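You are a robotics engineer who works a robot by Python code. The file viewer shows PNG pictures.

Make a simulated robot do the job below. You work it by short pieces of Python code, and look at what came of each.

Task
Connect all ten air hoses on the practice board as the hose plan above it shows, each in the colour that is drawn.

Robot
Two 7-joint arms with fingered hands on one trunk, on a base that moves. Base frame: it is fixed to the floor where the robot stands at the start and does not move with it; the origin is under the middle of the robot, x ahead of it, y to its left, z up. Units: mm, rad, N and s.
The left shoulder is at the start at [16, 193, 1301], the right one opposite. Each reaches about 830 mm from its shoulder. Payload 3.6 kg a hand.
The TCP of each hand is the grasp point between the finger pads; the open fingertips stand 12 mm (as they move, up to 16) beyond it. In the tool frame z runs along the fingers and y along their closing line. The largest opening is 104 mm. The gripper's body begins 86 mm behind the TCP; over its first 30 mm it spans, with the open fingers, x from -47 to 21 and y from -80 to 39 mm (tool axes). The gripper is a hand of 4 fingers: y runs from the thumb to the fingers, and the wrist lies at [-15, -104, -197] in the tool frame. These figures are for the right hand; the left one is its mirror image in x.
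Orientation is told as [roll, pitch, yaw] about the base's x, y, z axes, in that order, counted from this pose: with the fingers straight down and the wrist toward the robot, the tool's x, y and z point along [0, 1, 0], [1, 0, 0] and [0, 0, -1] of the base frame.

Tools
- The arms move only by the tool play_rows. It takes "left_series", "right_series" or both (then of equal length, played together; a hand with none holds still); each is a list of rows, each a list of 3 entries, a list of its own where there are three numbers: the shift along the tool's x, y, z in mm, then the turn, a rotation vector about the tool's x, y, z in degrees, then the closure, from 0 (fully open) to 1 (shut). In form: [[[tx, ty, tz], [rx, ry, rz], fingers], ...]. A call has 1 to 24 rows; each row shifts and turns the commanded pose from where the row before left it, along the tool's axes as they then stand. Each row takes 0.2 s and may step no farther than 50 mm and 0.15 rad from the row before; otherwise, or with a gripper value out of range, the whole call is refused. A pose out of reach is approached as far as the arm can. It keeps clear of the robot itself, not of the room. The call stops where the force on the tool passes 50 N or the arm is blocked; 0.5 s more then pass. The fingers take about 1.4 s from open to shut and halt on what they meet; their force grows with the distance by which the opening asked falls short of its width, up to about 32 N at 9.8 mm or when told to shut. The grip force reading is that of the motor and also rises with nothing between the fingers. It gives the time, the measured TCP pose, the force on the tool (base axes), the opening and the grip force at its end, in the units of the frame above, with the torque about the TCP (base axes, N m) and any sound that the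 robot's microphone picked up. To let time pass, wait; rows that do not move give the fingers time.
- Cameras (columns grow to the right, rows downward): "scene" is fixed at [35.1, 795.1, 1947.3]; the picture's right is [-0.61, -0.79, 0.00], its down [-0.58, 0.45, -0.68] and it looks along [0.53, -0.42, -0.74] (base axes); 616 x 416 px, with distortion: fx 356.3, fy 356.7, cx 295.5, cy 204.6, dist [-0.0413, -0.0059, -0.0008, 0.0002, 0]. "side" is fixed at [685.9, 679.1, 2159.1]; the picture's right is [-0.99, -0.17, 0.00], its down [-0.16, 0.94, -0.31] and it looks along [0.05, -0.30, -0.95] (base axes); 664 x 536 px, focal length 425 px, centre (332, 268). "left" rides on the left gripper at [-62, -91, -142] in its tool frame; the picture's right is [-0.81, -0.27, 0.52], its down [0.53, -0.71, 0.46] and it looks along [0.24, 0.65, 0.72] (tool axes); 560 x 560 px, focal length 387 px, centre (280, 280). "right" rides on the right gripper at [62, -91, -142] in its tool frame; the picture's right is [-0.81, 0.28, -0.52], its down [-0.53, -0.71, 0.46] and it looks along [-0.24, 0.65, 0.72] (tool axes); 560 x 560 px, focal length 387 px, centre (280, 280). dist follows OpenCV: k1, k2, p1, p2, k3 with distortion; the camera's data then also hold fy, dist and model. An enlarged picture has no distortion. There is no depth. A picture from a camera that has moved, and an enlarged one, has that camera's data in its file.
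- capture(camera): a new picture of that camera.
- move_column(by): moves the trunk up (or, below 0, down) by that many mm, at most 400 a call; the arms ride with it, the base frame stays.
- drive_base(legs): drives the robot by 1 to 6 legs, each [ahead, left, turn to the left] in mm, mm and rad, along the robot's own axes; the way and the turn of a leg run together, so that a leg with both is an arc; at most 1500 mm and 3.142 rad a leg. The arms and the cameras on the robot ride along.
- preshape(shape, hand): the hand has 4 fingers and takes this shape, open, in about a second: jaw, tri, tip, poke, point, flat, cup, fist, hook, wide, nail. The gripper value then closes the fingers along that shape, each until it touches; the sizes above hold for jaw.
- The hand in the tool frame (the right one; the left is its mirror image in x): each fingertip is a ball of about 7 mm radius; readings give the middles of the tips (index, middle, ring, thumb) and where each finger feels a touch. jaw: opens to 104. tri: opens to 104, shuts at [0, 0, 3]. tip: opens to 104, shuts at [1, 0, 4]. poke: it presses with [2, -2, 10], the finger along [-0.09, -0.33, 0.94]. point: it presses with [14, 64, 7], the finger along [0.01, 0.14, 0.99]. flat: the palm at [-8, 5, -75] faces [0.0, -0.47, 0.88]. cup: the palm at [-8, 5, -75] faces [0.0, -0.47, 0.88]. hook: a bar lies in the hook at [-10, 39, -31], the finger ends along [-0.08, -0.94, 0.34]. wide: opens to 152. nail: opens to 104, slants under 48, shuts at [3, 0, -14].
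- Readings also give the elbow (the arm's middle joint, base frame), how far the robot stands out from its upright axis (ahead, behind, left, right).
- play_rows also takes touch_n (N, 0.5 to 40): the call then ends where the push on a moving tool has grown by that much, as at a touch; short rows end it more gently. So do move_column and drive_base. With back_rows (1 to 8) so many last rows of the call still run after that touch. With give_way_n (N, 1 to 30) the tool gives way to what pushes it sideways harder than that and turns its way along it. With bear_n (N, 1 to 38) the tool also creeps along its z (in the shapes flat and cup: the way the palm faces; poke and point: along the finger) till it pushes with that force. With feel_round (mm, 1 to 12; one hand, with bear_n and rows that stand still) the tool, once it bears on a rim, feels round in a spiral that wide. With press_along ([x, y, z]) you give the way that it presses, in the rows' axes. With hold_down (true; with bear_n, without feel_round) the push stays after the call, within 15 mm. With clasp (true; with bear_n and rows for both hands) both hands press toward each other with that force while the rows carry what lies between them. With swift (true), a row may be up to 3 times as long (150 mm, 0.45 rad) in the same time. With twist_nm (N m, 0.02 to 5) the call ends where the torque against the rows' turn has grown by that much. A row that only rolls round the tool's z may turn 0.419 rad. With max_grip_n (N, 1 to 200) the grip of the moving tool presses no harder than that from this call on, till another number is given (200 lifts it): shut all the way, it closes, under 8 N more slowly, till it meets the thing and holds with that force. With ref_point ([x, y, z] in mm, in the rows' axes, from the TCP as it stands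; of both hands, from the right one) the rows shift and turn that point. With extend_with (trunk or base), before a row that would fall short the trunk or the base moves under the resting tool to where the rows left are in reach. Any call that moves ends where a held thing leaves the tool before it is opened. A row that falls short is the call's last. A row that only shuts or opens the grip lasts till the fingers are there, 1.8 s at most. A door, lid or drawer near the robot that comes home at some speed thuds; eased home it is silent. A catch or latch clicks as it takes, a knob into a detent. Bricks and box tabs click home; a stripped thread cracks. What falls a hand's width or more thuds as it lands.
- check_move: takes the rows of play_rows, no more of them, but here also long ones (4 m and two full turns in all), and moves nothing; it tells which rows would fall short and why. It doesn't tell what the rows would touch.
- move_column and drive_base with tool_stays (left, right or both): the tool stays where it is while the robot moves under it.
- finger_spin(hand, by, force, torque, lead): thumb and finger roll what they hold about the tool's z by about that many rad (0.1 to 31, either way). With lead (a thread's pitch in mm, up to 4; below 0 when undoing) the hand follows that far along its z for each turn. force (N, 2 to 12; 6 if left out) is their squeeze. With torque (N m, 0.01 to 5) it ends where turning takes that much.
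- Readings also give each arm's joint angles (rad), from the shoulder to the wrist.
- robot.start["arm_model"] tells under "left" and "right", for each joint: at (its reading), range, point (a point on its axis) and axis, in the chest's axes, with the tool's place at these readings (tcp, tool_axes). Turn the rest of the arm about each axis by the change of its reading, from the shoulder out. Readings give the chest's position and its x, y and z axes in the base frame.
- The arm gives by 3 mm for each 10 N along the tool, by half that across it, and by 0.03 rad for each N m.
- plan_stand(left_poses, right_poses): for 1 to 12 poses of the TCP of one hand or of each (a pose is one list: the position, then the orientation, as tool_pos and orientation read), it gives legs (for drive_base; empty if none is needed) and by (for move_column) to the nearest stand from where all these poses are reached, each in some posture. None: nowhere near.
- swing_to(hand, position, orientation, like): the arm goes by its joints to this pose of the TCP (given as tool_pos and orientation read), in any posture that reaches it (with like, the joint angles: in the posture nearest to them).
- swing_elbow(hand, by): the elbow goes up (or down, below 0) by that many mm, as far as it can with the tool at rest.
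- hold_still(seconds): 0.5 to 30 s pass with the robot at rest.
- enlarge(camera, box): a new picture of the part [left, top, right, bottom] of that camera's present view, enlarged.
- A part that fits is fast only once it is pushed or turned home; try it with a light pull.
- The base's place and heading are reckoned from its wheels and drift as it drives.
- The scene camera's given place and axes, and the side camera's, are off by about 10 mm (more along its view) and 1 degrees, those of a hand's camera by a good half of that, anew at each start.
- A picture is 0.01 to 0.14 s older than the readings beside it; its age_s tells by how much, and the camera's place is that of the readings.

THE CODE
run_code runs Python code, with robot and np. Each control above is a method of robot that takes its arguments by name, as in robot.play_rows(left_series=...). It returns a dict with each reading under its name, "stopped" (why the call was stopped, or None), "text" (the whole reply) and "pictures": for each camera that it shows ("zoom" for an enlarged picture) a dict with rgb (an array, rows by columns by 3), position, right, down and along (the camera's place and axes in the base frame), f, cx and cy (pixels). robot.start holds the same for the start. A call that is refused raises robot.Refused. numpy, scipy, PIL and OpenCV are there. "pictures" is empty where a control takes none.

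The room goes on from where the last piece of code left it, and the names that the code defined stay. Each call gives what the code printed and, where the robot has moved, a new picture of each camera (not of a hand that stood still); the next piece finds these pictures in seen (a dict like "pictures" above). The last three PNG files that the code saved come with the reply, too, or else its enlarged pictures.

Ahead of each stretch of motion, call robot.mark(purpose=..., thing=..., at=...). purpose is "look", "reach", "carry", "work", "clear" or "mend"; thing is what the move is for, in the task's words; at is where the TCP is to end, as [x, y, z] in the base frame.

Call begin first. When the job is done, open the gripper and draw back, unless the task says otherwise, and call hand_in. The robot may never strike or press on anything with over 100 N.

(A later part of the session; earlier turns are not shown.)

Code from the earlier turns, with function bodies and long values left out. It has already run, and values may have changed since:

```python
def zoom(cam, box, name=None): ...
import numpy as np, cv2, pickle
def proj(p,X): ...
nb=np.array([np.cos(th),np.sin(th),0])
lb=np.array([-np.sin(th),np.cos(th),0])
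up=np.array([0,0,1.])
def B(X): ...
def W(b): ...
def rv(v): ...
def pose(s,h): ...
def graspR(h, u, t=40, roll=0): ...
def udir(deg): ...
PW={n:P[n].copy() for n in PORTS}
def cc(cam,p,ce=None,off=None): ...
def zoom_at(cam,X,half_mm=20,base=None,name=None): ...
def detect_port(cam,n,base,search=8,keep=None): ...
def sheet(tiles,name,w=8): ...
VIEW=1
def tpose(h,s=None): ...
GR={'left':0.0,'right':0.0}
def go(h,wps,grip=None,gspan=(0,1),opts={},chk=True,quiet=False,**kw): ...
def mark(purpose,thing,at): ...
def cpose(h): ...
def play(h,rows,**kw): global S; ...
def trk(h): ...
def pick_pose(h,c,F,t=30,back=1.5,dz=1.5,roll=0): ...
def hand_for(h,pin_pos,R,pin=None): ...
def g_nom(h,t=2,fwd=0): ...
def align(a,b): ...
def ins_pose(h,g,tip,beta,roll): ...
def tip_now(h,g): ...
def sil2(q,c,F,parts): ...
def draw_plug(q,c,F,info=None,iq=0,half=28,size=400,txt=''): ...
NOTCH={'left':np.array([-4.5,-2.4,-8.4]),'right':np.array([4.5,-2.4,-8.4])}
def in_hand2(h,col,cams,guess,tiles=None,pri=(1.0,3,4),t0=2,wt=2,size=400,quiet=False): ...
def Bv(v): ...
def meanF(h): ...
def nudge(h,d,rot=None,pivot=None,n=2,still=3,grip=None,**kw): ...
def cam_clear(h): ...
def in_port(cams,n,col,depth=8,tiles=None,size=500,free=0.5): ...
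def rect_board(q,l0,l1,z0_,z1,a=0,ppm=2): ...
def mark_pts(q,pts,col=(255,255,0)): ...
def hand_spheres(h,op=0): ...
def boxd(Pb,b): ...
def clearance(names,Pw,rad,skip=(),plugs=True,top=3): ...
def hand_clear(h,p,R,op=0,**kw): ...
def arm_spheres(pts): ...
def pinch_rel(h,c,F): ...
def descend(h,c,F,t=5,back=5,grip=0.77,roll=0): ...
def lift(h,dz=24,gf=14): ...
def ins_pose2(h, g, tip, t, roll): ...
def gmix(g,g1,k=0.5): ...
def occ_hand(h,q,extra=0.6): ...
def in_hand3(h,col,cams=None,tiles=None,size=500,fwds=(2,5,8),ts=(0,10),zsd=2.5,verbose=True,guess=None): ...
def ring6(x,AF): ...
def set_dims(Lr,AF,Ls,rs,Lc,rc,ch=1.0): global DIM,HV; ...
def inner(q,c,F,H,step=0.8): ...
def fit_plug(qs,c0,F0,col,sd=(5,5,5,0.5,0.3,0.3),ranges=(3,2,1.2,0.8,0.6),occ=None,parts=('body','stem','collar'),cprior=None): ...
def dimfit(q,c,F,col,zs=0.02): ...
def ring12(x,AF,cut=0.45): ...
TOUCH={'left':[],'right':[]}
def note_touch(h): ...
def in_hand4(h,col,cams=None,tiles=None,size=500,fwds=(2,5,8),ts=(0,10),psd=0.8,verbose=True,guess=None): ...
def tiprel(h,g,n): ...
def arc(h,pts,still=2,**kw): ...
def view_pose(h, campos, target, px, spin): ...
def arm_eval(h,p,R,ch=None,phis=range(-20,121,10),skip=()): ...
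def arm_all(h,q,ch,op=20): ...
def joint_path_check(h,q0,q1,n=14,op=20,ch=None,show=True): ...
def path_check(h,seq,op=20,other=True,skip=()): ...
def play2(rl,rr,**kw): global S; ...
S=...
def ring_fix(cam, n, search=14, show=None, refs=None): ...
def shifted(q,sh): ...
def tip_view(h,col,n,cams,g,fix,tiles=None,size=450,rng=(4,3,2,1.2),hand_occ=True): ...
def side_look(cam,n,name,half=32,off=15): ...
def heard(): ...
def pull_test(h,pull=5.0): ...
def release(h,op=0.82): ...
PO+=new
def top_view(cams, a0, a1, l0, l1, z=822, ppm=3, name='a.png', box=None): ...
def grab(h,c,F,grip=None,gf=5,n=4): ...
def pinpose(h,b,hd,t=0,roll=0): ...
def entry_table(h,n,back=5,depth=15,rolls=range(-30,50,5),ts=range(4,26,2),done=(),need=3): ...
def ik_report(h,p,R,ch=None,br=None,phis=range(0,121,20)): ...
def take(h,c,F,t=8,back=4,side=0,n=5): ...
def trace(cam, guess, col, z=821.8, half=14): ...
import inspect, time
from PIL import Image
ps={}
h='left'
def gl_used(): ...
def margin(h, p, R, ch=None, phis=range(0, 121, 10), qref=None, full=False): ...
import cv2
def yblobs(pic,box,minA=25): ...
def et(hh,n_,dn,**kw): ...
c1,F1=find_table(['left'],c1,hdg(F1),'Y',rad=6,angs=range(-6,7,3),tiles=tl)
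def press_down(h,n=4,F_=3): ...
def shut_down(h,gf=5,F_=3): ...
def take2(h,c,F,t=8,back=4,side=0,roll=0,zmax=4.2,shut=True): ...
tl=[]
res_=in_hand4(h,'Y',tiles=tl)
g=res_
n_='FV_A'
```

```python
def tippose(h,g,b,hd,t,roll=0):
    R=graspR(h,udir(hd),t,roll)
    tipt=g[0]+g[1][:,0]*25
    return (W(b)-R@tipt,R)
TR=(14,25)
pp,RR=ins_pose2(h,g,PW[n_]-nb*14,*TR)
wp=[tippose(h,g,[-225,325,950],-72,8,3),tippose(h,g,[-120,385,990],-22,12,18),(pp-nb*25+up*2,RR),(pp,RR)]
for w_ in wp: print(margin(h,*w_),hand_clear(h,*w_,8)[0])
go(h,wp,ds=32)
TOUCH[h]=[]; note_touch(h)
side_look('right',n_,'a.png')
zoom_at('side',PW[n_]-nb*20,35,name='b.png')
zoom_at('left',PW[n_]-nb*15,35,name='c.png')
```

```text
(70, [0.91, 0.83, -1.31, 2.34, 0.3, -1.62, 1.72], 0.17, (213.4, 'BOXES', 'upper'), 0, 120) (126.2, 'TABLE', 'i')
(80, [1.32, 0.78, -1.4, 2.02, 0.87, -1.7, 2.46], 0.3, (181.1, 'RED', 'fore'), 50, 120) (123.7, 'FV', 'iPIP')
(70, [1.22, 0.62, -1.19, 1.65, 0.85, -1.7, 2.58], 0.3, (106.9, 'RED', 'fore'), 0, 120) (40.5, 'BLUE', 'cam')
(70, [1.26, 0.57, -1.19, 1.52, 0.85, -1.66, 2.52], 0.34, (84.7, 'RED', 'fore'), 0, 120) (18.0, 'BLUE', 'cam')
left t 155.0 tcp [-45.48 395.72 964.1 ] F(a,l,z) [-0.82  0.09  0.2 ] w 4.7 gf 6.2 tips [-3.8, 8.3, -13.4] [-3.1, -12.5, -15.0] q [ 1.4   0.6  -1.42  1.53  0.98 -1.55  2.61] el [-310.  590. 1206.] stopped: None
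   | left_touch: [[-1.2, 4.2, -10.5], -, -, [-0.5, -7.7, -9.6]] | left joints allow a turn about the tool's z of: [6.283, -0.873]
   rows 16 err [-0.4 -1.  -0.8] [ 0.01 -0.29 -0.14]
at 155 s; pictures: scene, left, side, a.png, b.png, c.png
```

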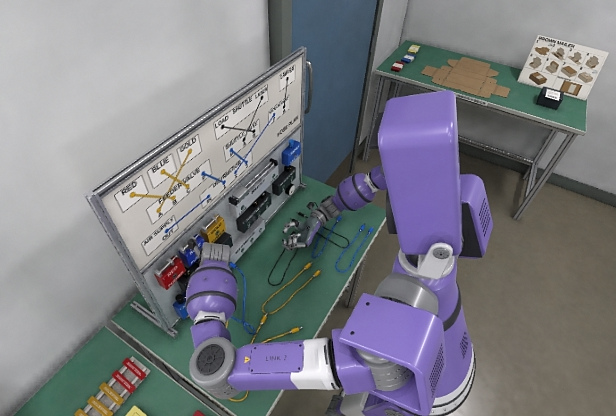

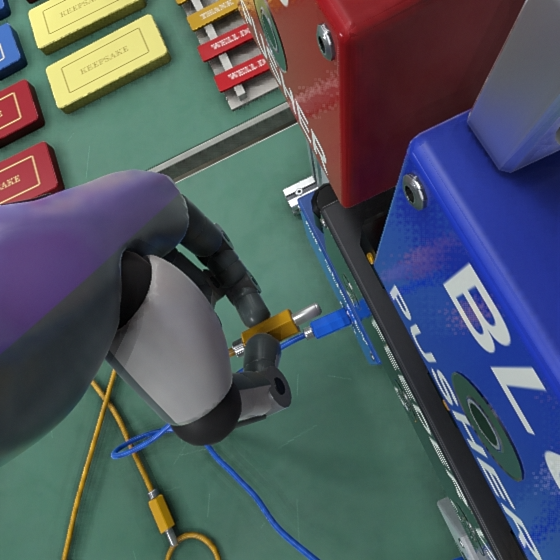

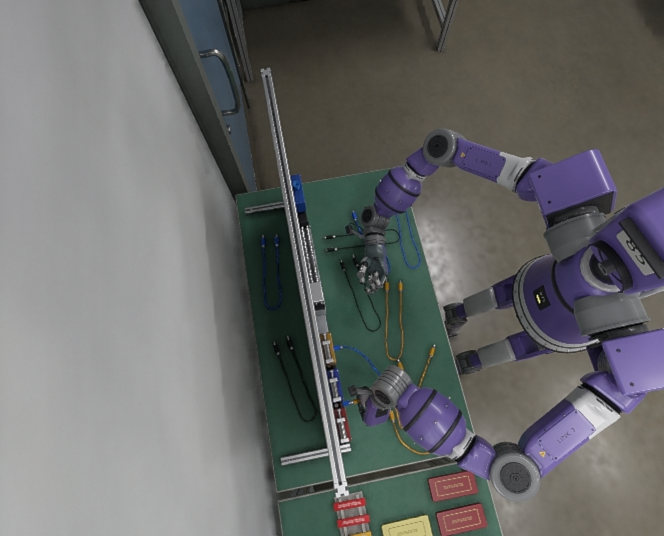

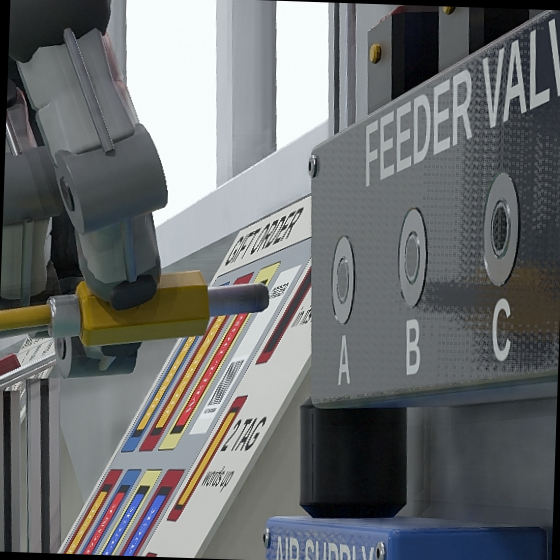

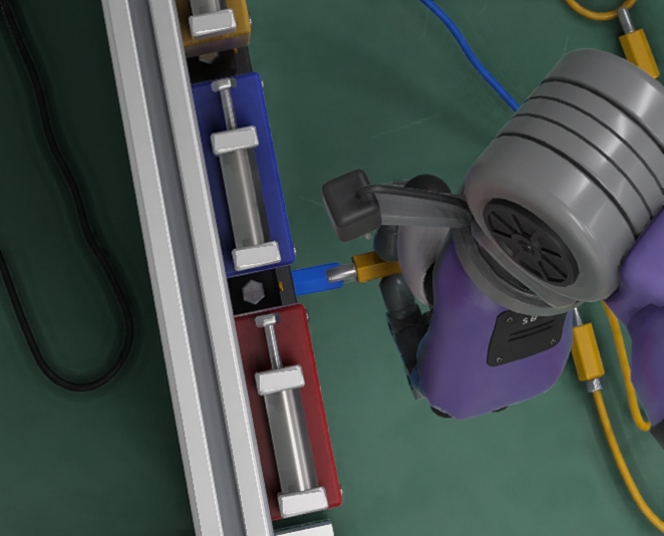

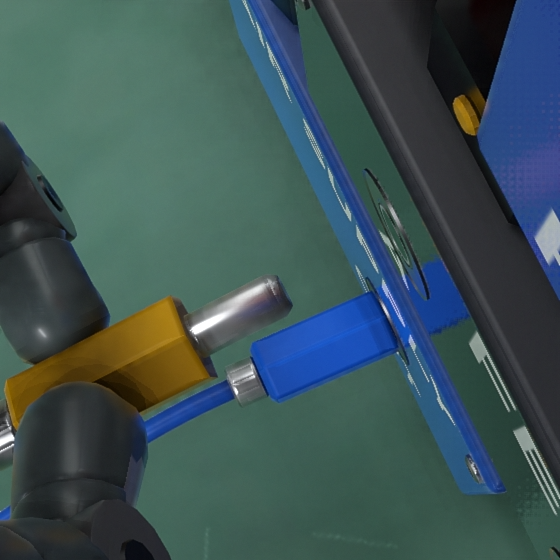

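```python
tl=[]
fix={}
fix['right']=ring_fix('right',n_,refs=['FV_A','FV_B'])
try:
    fix['left']=ring_fix('left',n_,refs=['FV_A'])
except Exception as e: print(e)
print(fix)
print(tiprel(h,g,n_))
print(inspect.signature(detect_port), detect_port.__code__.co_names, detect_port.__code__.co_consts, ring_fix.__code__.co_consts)
print(len(PO), PO[-1].keys() if isinstance(PO[-1],dict) else PO[-1][:2])
```

```text
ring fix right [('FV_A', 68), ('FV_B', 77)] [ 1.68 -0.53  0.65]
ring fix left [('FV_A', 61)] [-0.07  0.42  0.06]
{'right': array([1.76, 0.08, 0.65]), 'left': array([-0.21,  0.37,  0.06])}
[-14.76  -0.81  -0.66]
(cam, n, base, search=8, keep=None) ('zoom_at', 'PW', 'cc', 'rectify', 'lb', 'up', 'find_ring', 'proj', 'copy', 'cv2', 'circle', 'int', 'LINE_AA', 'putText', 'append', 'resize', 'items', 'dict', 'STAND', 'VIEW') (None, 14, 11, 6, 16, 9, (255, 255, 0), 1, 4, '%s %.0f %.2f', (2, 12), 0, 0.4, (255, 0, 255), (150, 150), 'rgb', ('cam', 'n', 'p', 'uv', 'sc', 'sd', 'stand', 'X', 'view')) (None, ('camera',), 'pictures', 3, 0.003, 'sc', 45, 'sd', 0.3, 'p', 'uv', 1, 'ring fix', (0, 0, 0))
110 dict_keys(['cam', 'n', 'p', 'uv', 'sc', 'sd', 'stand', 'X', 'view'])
at 155 s; pictures: 742_zoom.png, 743_zoom.png, 745_zoom.png
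```

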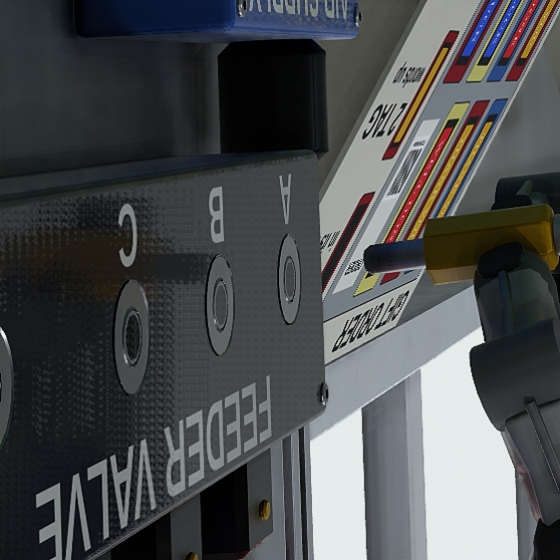

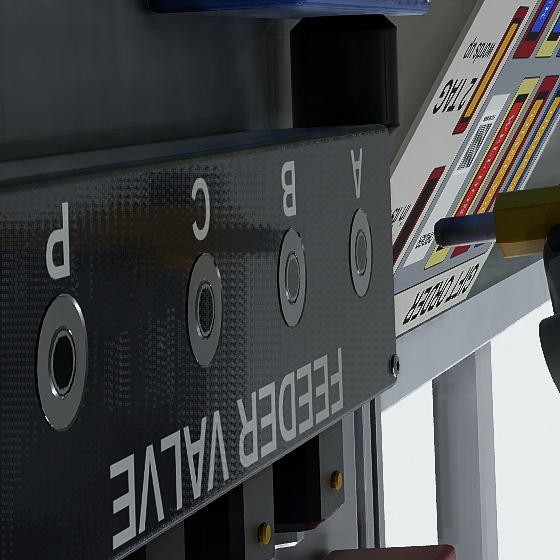

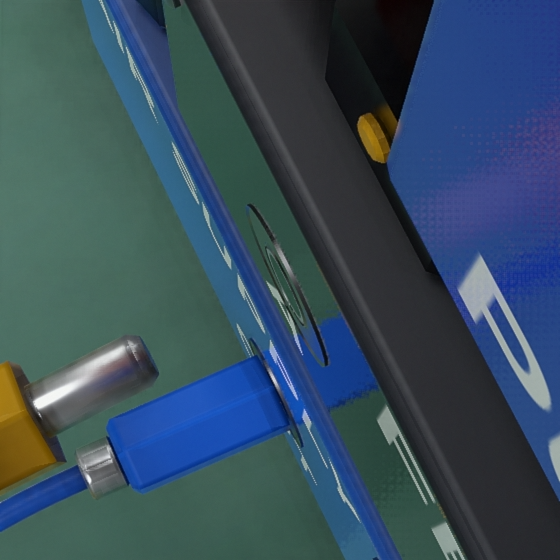

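```python
tl=[]
err,g2,cw,Fw=tip_view(h,'Y',n_,['right','left'],g,fix,tiles=tl)
print(err,g2[0], np.degrees(np.arctan2(g2[1][2,0],-g2[1][0,0])))
sheet(tl,'a.png',3)
```

```text
tip rel FV_A [-15.53  -0.    -2.98] hdg 1.9 pitch 4.6 score 207 inl 200/358 ['right', 'left']
[-15.53  -0.    -2.98] [-7.22 -0.95 -7.89] 9.1691435908446
at 155 s; pictures: a.png
```

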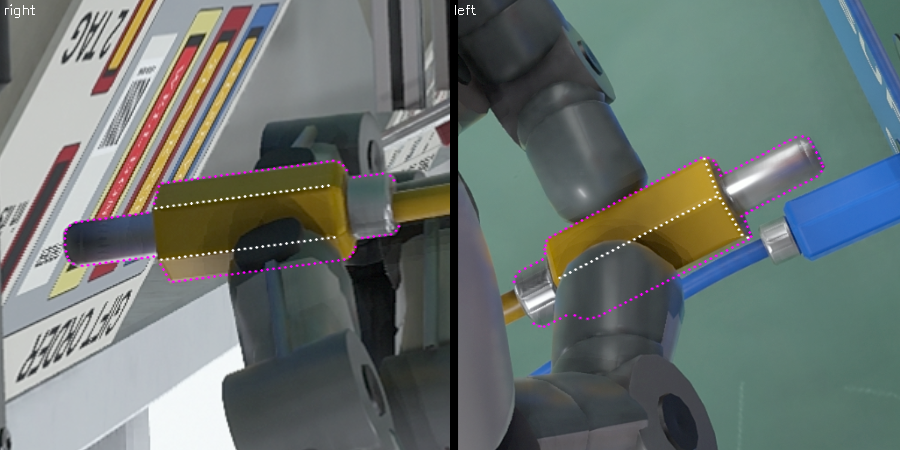

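```python
g=g2
mark('work','yellow hose',tpose(h)[0]+nb*28)
def look(h,n,col,g,cams=('right','left'),refs=None,name='a.png',fixes=None):
    fx={}
    for c_ in cams:
        try:
            fx[c_]=ring_fix(c_,n,refs=(refs or {}).get(c_,[n])) if not (fixes and c_ in fixes) else fixes[c_]
        except Exception as e:
            print('no fix',c_,e); fx[c_]=np.zeros(3)
    tl=[]
    e,g2,c,F=tip_view(h,col,n,list(cams),g,fx,tiles=tl)
    sheet(tl,name,3)
    return e,g2,fx,F
nudge(h,[11,0,3.2],rot=[0,0,-1.5],pivot=tip_now(h,g),n=3,still=2)
print('by pose',tiprel(h,g,n_))
err,g,fix,Fw=look(h,n_,'Y',g,refs={'right':['FV_A','FV_B']})
side_look('right',n_,'b.png',half=22,off=10)
```

```text
moved [11.61  1.65  4.  ] F [ 0.09  0.17 -0.3 ] gf 6.1 w 4.8 tips [-3.8, 8.3, -13.4] [-2.6, -12.8, -15.6]  []
by pose [-3.84  0.84  1.07]
ring fix right [('FV_A', 67), ('FV_B', 81)] [ 1.62 -0.57  0.64]
ring fix left [] [ 0. -0.  0.]
tip rel FV_A [-3.7   1.84  2.12] hdg 0.7 pitch 6.6 score 211 inl 203/355 ['right', 'left']
at 156 s; pictures: scene, left, side, a.png, b.png
```

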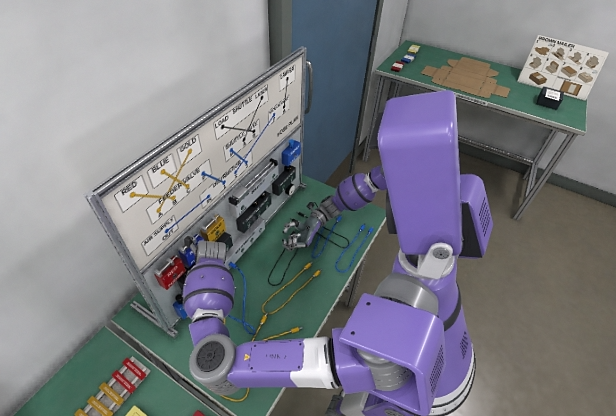

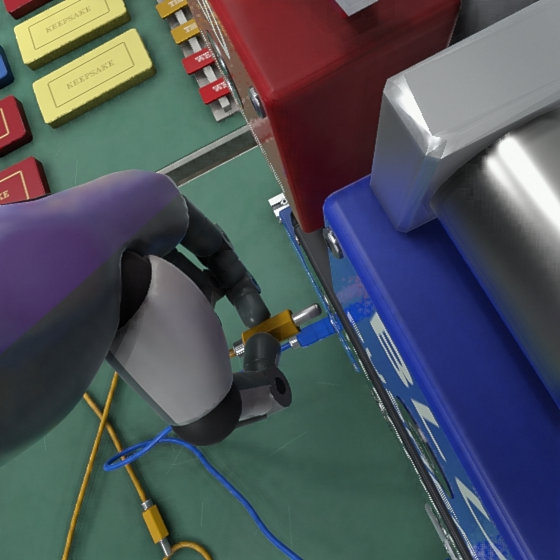

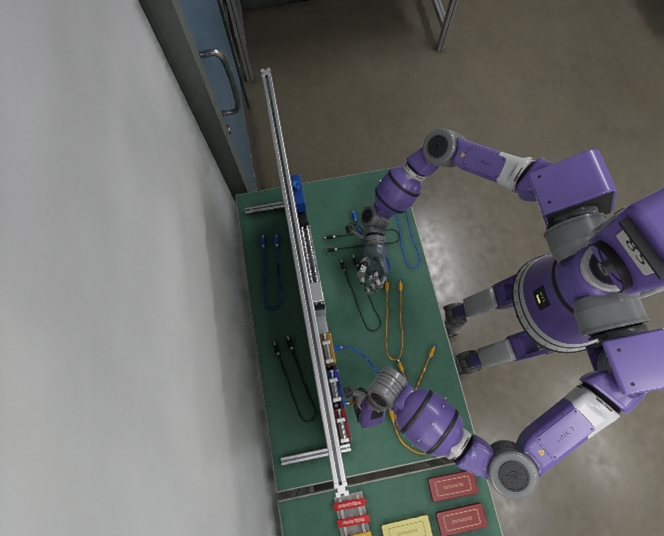

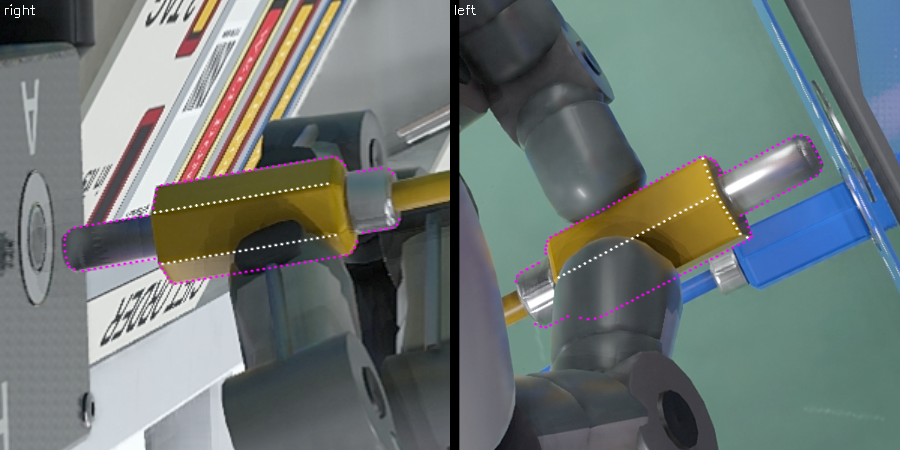

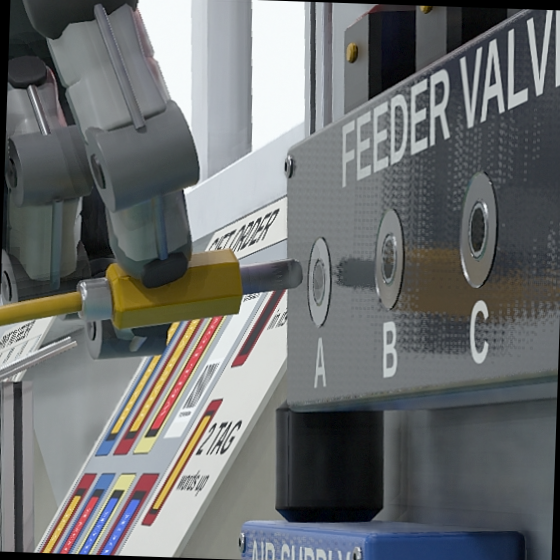

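```python
nudge(h,[1.5,-1.8,-2.0],rot=[0,2,0],pivot=tip_now(h,g),n=2,still=2)
print('by pose',tiprel(h,g,n_))
fixL={'left':np.array([-0.21,0.37,0.06])}
err,g,fix,Fw=look(h,n_,'Y',g,refs={'right':['FV_A','FV_B']},fixes=fixL)
zoom_at('side',PW[n_]-nb*10,20,name='b.png')
```

```text
moved [ 0.45 -1.66 -1.  ] F [ 0.41  0.22 -0.37] gf 6.6 w 4.8 tips [-3.8, 8.3, -13.4] [-2.6, -12.8, -15.6]  []
by pose [-2.85  0.15  0.06]
ring fix right [('FV_A', 66), ('FV_B', 81)] [ 1.5  -0.78  0.38]
tip rel FV_A [-2.84 -0.97  0.68] hdg 0.7 pitch 4.8 score 176 inl 168/355 ['right', 'left']
at 157 s; pictures: scene, side, a.png, b.png
```

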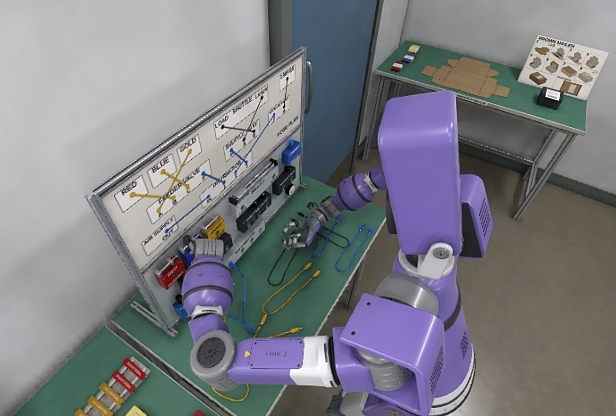

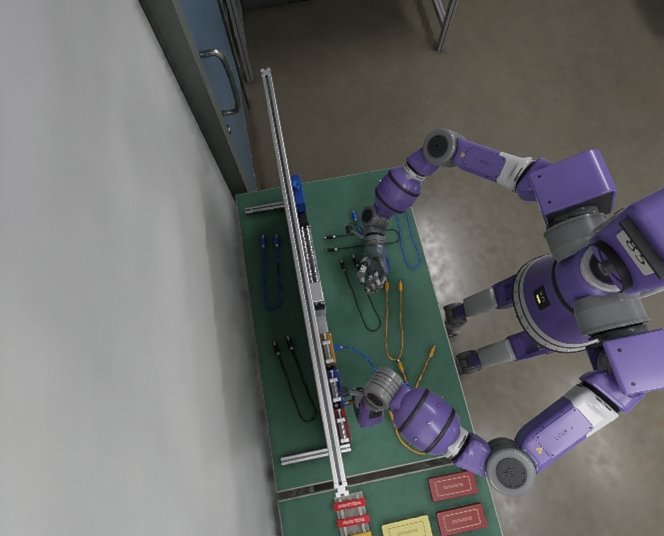

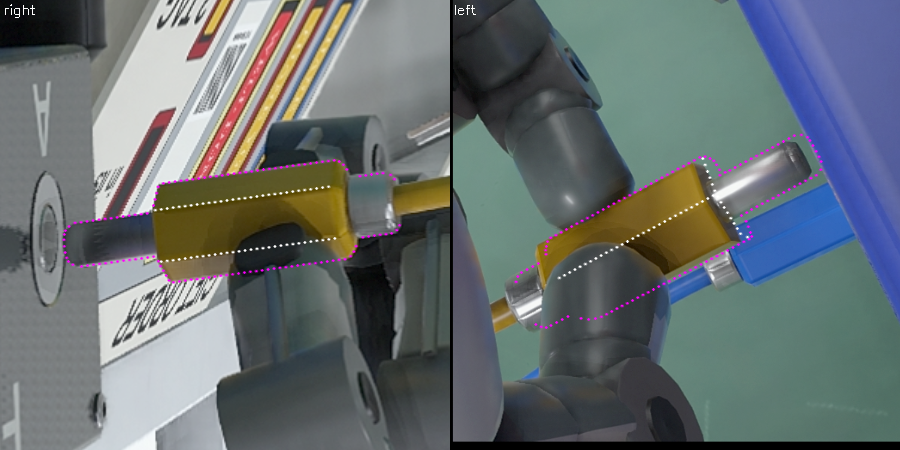

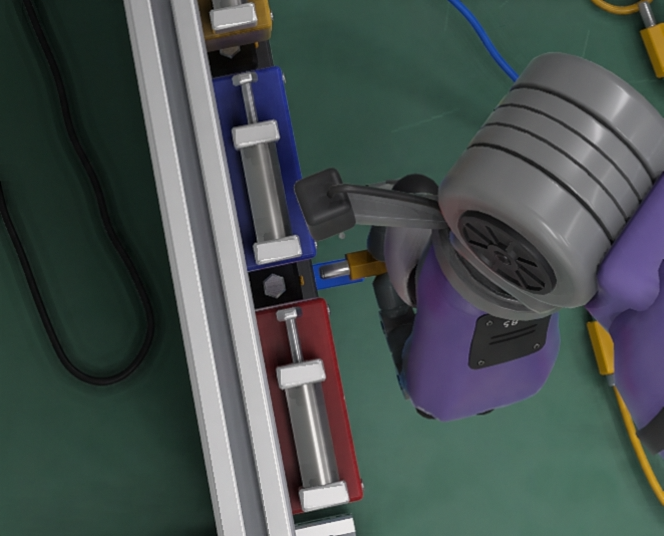

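```python
r_=robot.capture(camera='left'); print([k for k in r_], r_['text'][:300])
pic=r_['pictures']['left']
p,R=tpose(h)
po,Ro=pose(S,h)
print('cam in tool (raw)',Ro.T@(np.array(pic['position'])-po), Ro.T@np.array(pic['along']))
z_=zoom_at('left',tip_now(h,g),20)
print({k:z_[k] for k in z_ if k!='rgb'})
print('zoom cam in tool',Ro.T@(np.array(z_['position'])-po))
err,g3,fix,Fw=look(h,n_,'Y',g,refs={'right':['FV_A','FV_B']},fixes=fixL)
```

```text
['stopped', 'text', 'taken', 'pictures'] taken
cam in tool (raw) [ -61.43  -90.54 -142.59] [0.24 0.64 0.72]
{'position': array([ 664.5,  648. , 1143.5]), 'right': array([ 0.98, -0.08, -0.18]), 'down': array([-0.12, -0.97, -0.21]), 'along': array([-0.16,  0.23, -0.96]), 'f': 2305.7, 'cx': 29.8, 'cy': 134.0, 'age_s': 0.1}
zoom cam in tool [ -61.43  -90.54 -142.59]
ring fix right [('FV_B', 82)] [ 1.62 -0.51  0.69]
tip rel FV_A [-2.82 -1.03  0.98] hdg 0.7 pitch 4.9 score 175 inl 164/355 ['right', 'left']
at 157 s; pictures: a.png
```

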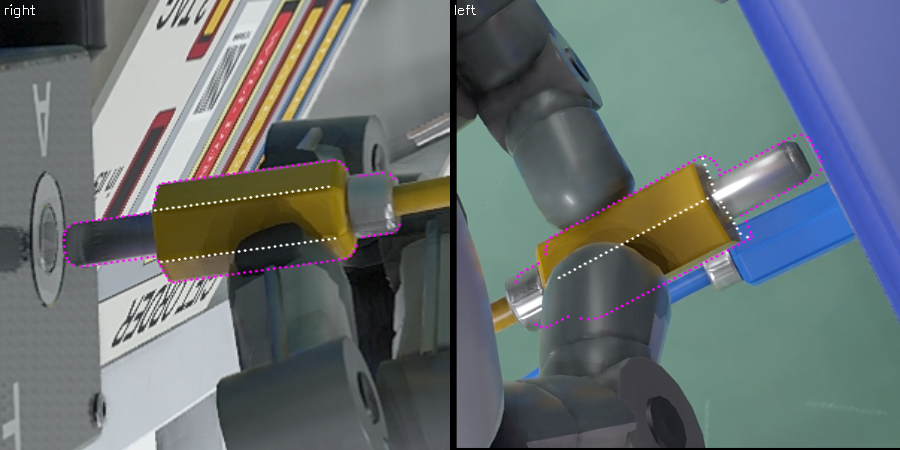

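```python
print(z_['right'].tolist(),z_['down'].tolist(),z_['along'].tolist(), S['left_orientation'])
q_=cc('left',z_)
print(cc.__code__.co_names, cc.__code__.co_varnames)
for nm,gg in (('g',g),('g2',g2),('g3',g3)):
    print(nm,gg[0],gg[0]+25*gg[1][:,0],tiprel(h,gg,n_),proj(q_,tip_now(h,gg)))
Image.fromarray(z_['rgb']).save('a.png')
```

```text
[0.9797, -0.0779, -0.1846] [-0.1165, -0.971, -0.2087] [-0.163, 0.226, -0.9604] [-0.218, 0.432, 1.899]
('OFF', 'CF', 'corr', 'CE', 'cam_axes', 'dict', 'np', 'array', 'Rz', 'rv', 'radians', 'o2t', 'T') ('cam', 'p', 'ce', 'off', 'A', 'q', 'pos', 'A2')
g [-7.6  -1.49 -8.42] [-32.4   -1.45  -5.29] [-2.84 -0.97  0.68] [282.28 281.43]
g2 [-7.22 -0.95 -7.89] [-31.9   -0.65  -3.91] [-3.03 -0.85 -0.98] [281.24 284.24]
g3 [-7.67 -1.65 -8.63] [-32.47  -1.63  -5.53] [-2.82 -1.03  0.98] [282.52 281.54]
at 157 s; pictures: a.png
```

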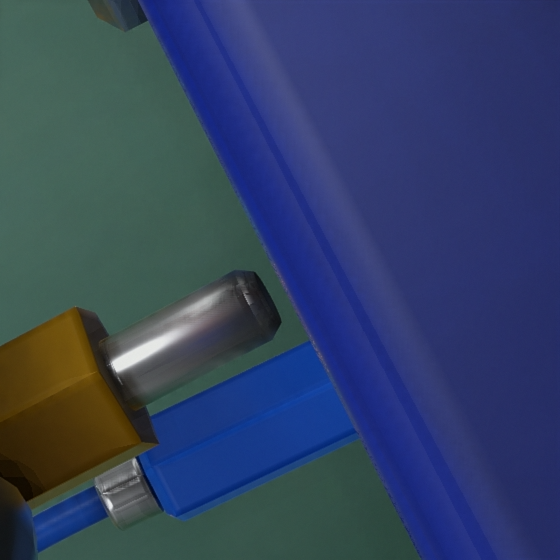

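```python
print(list(seen), list(VIEW) if isinstance(VIEW,dict) else VIEW)
now=pic['rgb']
old=seen['left']['rgb'] if 'left' in seen else ps['left']['rgb']
print('old is seen' if 'left' in seen else 'old is ps')
a_=cv2.cvtColor(old,cv2.COLOR_RGB2GRAY).astype(np.float32); b_=cv2.cvtColor(now,cv2.COLOR_RGB2GRAY).astype(np.float32)
for (x0,y0,x1,y1) in [(100,260,200,400),(20,215,160,300)]:
    t_=a_[y0:y1,x0:x1]; r2=cv2.matchTemplate(b_[y0-8:y1+8,x0-8:x1+8],t_,cv2.TM_CCOEFF_NORMED); print(cv2.minMaxLoc(r2))
Image.fromarray(np.hstack([old,now])).save('a.png')
```

```text
['scene', 'right', 'left', 'side'] 16
old is seen
(0.6690202951431274, 0.9996012449264526, (16, 0), (8, 8))
(0.4753255248069763, 0.9987832903862, (0, 0), (8, 8))
at 157 s; pictures: a.png
```

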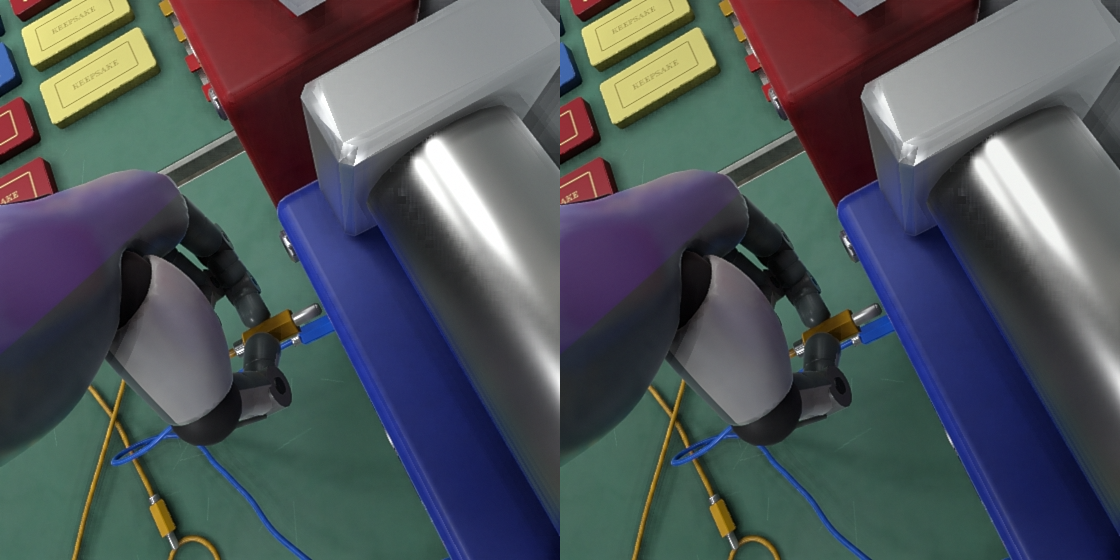

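```python
tl=[]
e_,g4,cw,Fw=tip_view(h,'Y',n_,['right','side'],g,{'right':fix['right']},tiles=tl)
print(B(PW['OUT']),B(PW['FV_A']))
zs=zoom_at('side',PW[n_]-nb*10,20); q_=cc('side',zs)
im_=Image.fromarray(zs['rgb']); 
u_,v_=proj(q_,PW[n_]-nb*10)
arr=cv2.resize(zs['rgb'][int(v_)-50:int(v_)+50,int(u_)-50:int(u_)+70],None,fx=8,fy=8,interpolation=cv2.INTER_CUBIC)
def _pt(X): 
    a,b=proj(q_,X); return (int((a-(int(u_)-50)+0.5)*8),int((b-(int(v_)-50)+0.5)*8))
cv2.line(arr,_pt(PW[n_]+nb*5),_pt(PW[n_]-nb*40),(255,0,255),1)
cv2.line(arr,_pt(PW['OUT']+nb*5+lb*6),_pt(PW['OUT']-nb*40+lb*6),(0,255,255),1)
cv2.line(arr,_pt(PW['OUT']+nb*5-lb*6),_pt(PW['OUT']-nb*40-lb*6),(0,255,255),1)
Image.fromarray(arr).save('b.png')
sheet(tl,'a.png',3)
```

```text
tip rel FV_A [-3.28  0.18  1.06] hdg 2.5 pitch 5.1 score 189 inl 168/360 ['right', 'side']
[  0.   399.6  891.08] [  0.   399.6  978.08]
at 157 s; pictures: b.png, a.png
```

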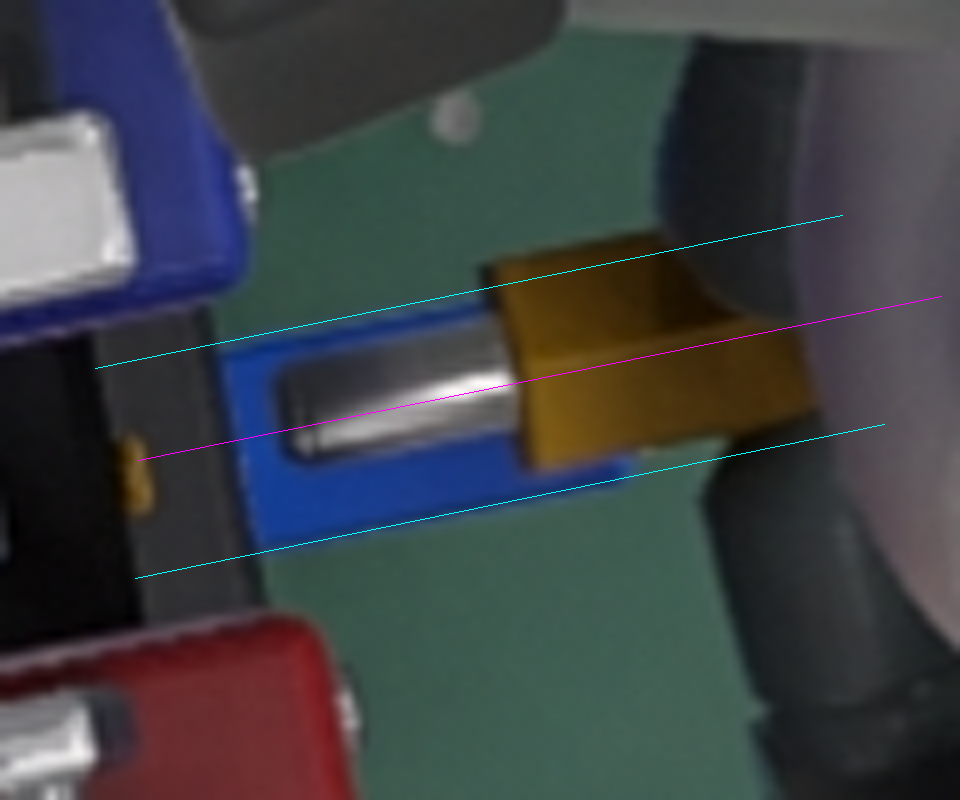

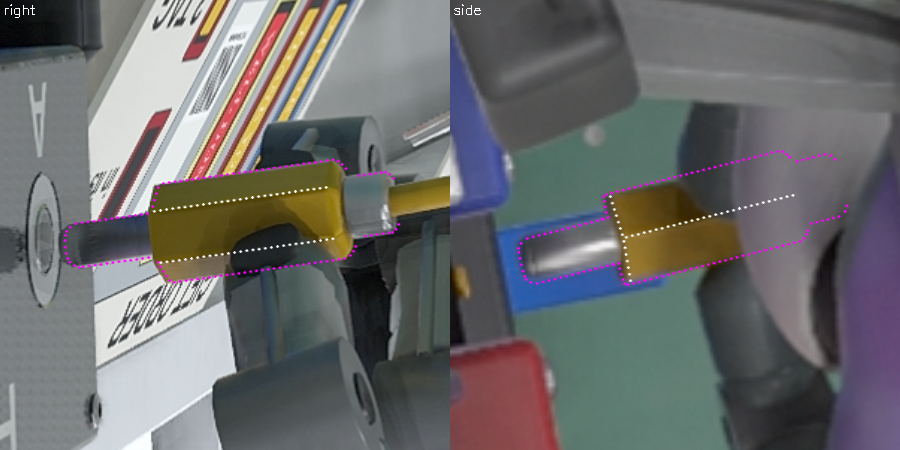

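```python
nudge(h,[9.5,0.4,-0.2],n=3,still=3,touch_n=10)
print(S['stopped'],'by pose',tiprel(h,g,n_))
side_look('right',n_,'a.png',half=22,off=10)
```

```text
moved [8.13 0.07 0.2 ] F [-4.79  0.08 -0.15] gf 14.4 w 4.4 tips [-3.8, 8.3, -13.4] [-1.3, -11.4, -15.3]  []
None by pose [ 5.31 -0.86  0.85]
at 158 s; pictures: scene, left, side, a.png
```

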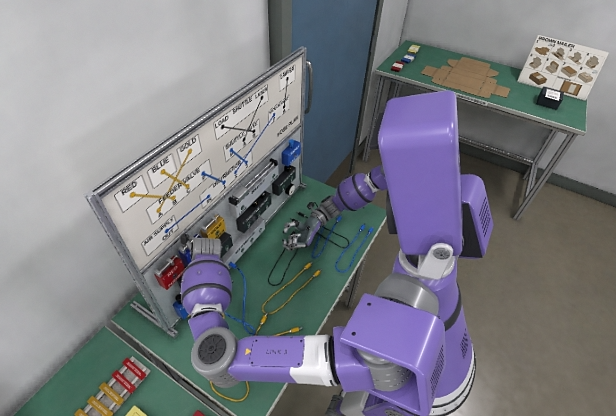

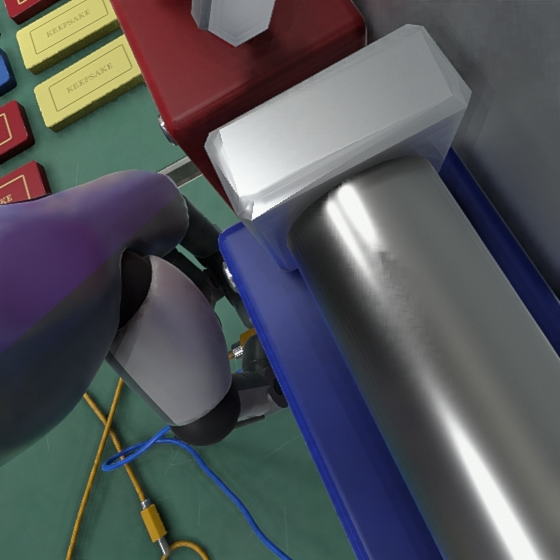

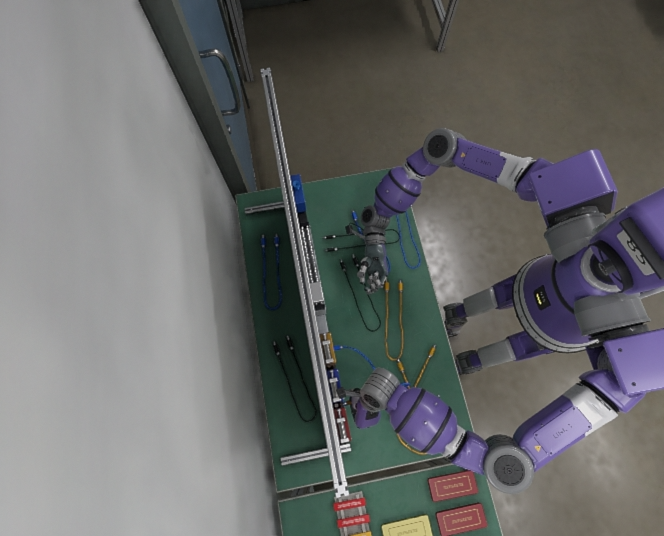

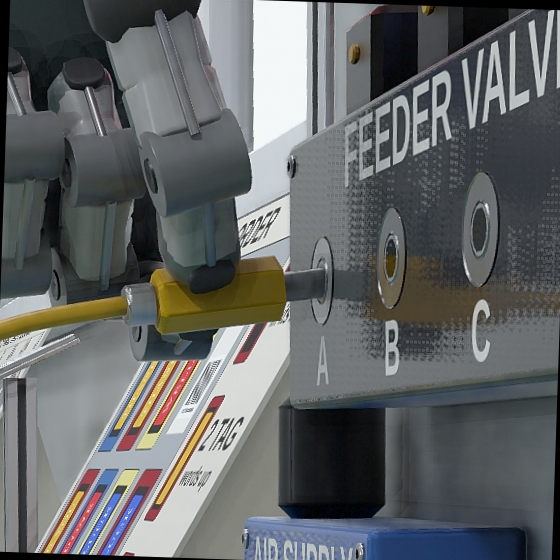

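```python
p,R=tpose(h)
for dt in (0,-2,-3):
    R2=rv(lb*np.radians(dt))@R
    print(dt,hand_clear(h,p+nb*10+up*1,R2,6))
```

```text
0 [(2.2, 'PANEL', 'cam'), (6.9, 'FV', 'i'), (9.9, 'BLUE', 'thb')]
-2 [(7.1, 'FV', 'i'), (8.7, 'PANEL', 'cam'), (12.2, 'BLUE', 'cam')]
-3 [(7.3, 'FV', 'i'), (11.9, 'PANEL', 'cam'), (12.5, 'BLUE', 'cam')]
at 158 s; pictures: none, as the robot has not moved
```

```python
p,R=tpose(h)
nudge(h,[10,0,1.0],rot=[0,-2,0],pivot=p+R@NOTCH[h],n=4,still=3,max_grip_n=32)
print(S['stopped'],'by pose',tiprel(h,g,n_)); print([l for l in S['text'].split('\n') if 'heard' in l or 'sound' in l])
side_look('right',n_,'a.png',half=22,off=10)
```

```text
moved [4.72 0.06 1.2 ] F [-16.86   2.9    1.04] gf 31.9 w 2.7 tips [-4.4, 9.2, -12.6] [0.0, -11.0, -15.4]  []
None by pose [ 9.62 -0.9   3.08]
[]
at 160 s; pictures: scene, left, side, a.png
```

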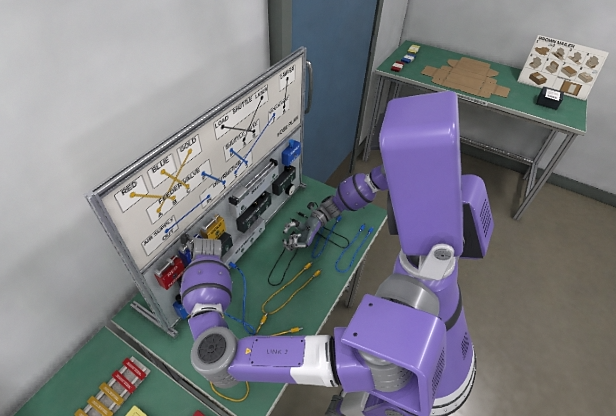

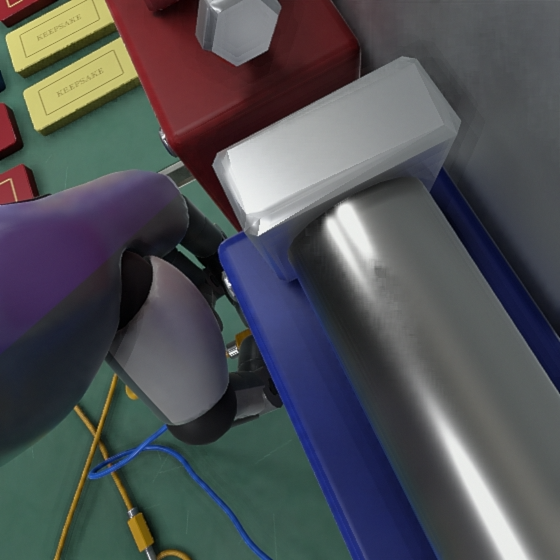

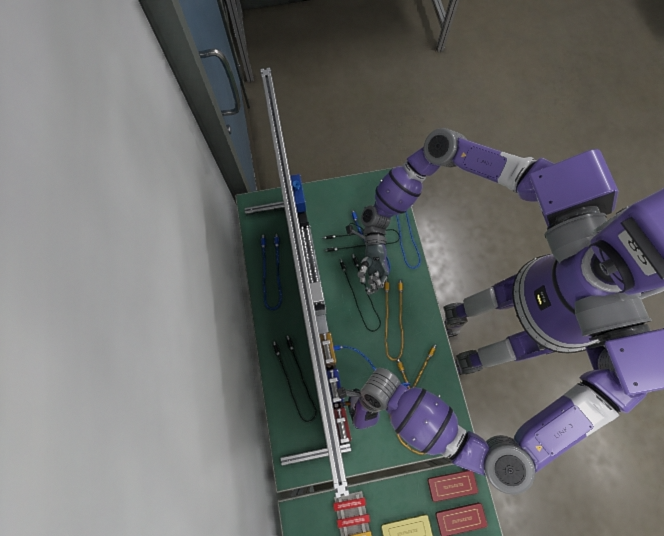

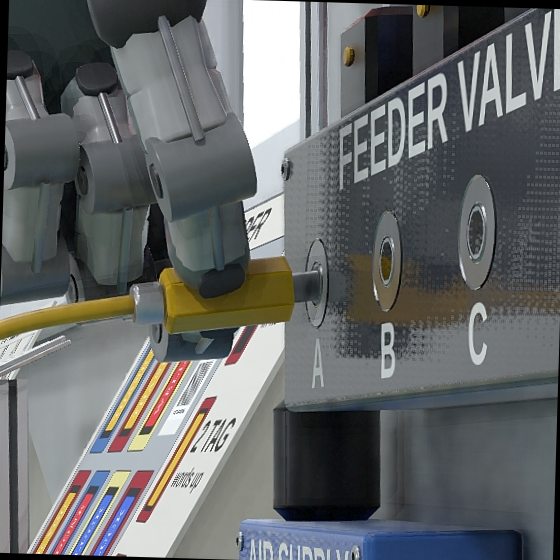

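```python
nudge(h,[4.5,0.5,1.5],n=3,still=3)
print(S['stopped'],'by pose',tiprel(h,g,n_)); print([l for l in S['text'].split('\n') if 'heard' in l or 'sound' in l])
side_look('right',n_,'a.png',half=22,off=10)
```

```text
moved [3.67 0.98 0.8 ] F [-17.8    2.46  -0.32] gf 31.8 w 2.6 tips [-4.4, 9.2, -12.6] [1.3, -11.0, -14.6]  []
None by pose [13.35  0.04  3.74]
[]
at 161 s; pictures: scene, side, a.png
```

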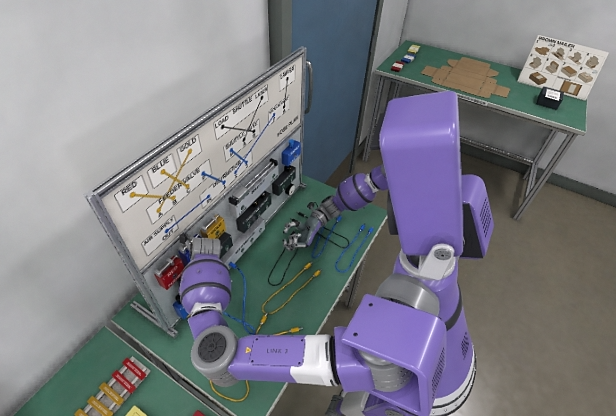

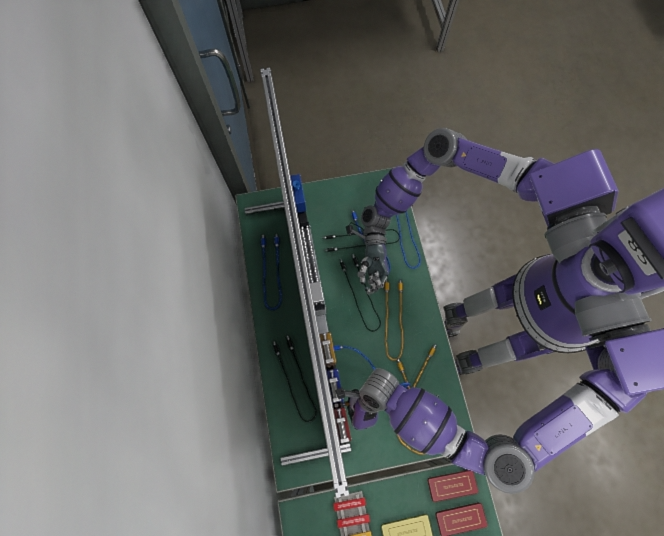

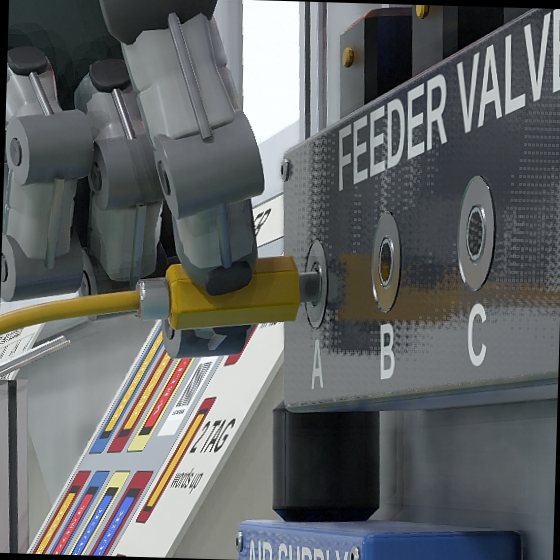

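```python
nudge(h,[4.5,0.3,0.5],n=2,still=3)
print(S['stopped'],'by pose',tiprel(h,g,n_)); print([l for l in S['text'].split('\n') if 'heard' in l or 'sound' in l])
print(hand_clear(h,*tpose(h),4))
side_look('right',n_,'a.png',half=22,off=10)
```

```text
moved [3.83 0.82 0.4 ] F [-16.66   2.69  -1.8 ] gf 31.9 w 2.3 tips [-4.4, 9.2, -12.6] [1.3, -11.0, -14.6]  ['heard: snap']
None by pose [17.18  0.86  4.14]
['heard: snap']
[(4.9, 'FV', 'i'), (5.5, 'PANEL', 'cam'), (9.9, 'BLUE', 'thb')]
at 162 s; pictures: scene, left, side, a.png
```

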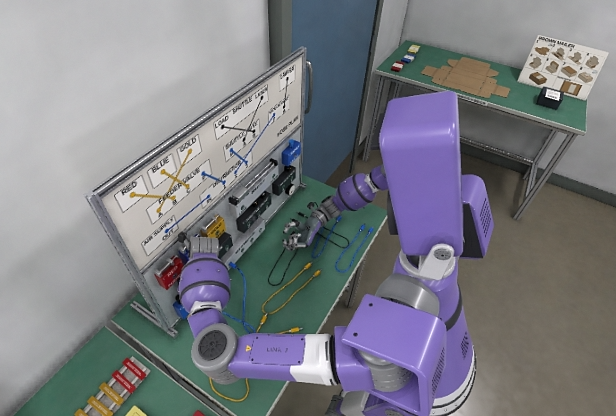

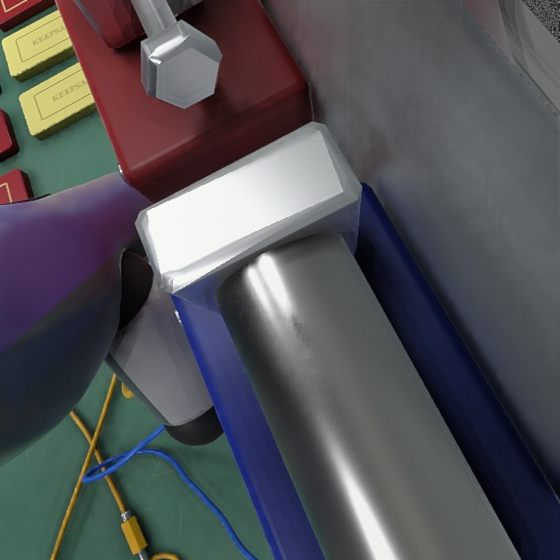

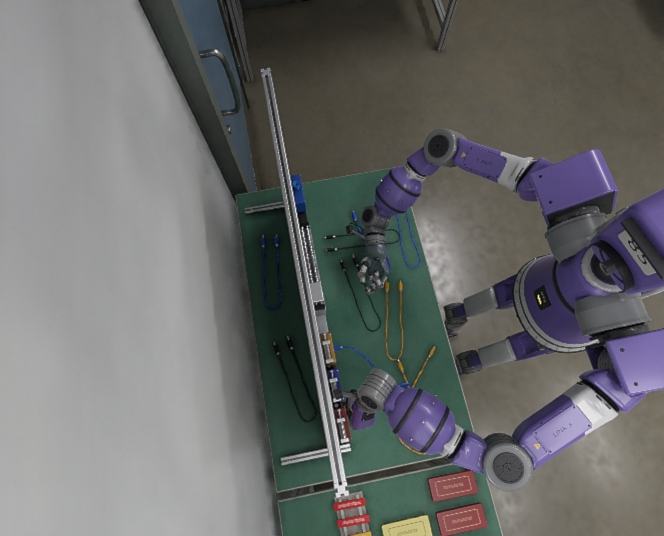

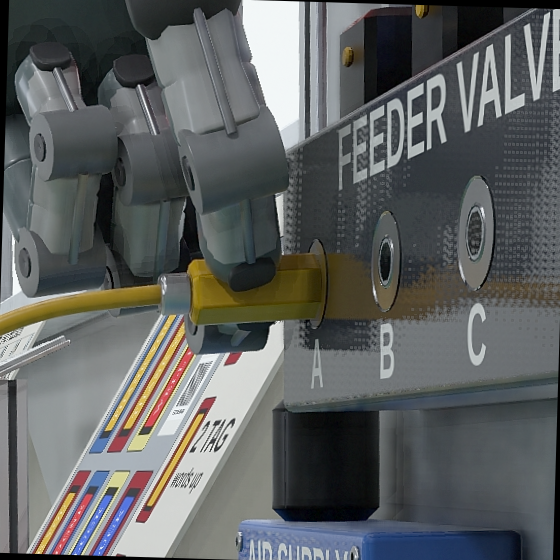

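```python
pull_test(h)
side_look('right',n_,'a.png',half=22,off=10)
```

```text
moved [-1.03 -0.47  0.4 ] F [ 2.33  2.33 -2.16] gf 31.9 w 2.2 tips [-4.4, 9.2, -12.6] [0.1, -10.8, -15.1]  []
at 164 s; pictures: scene, side, a.png
```

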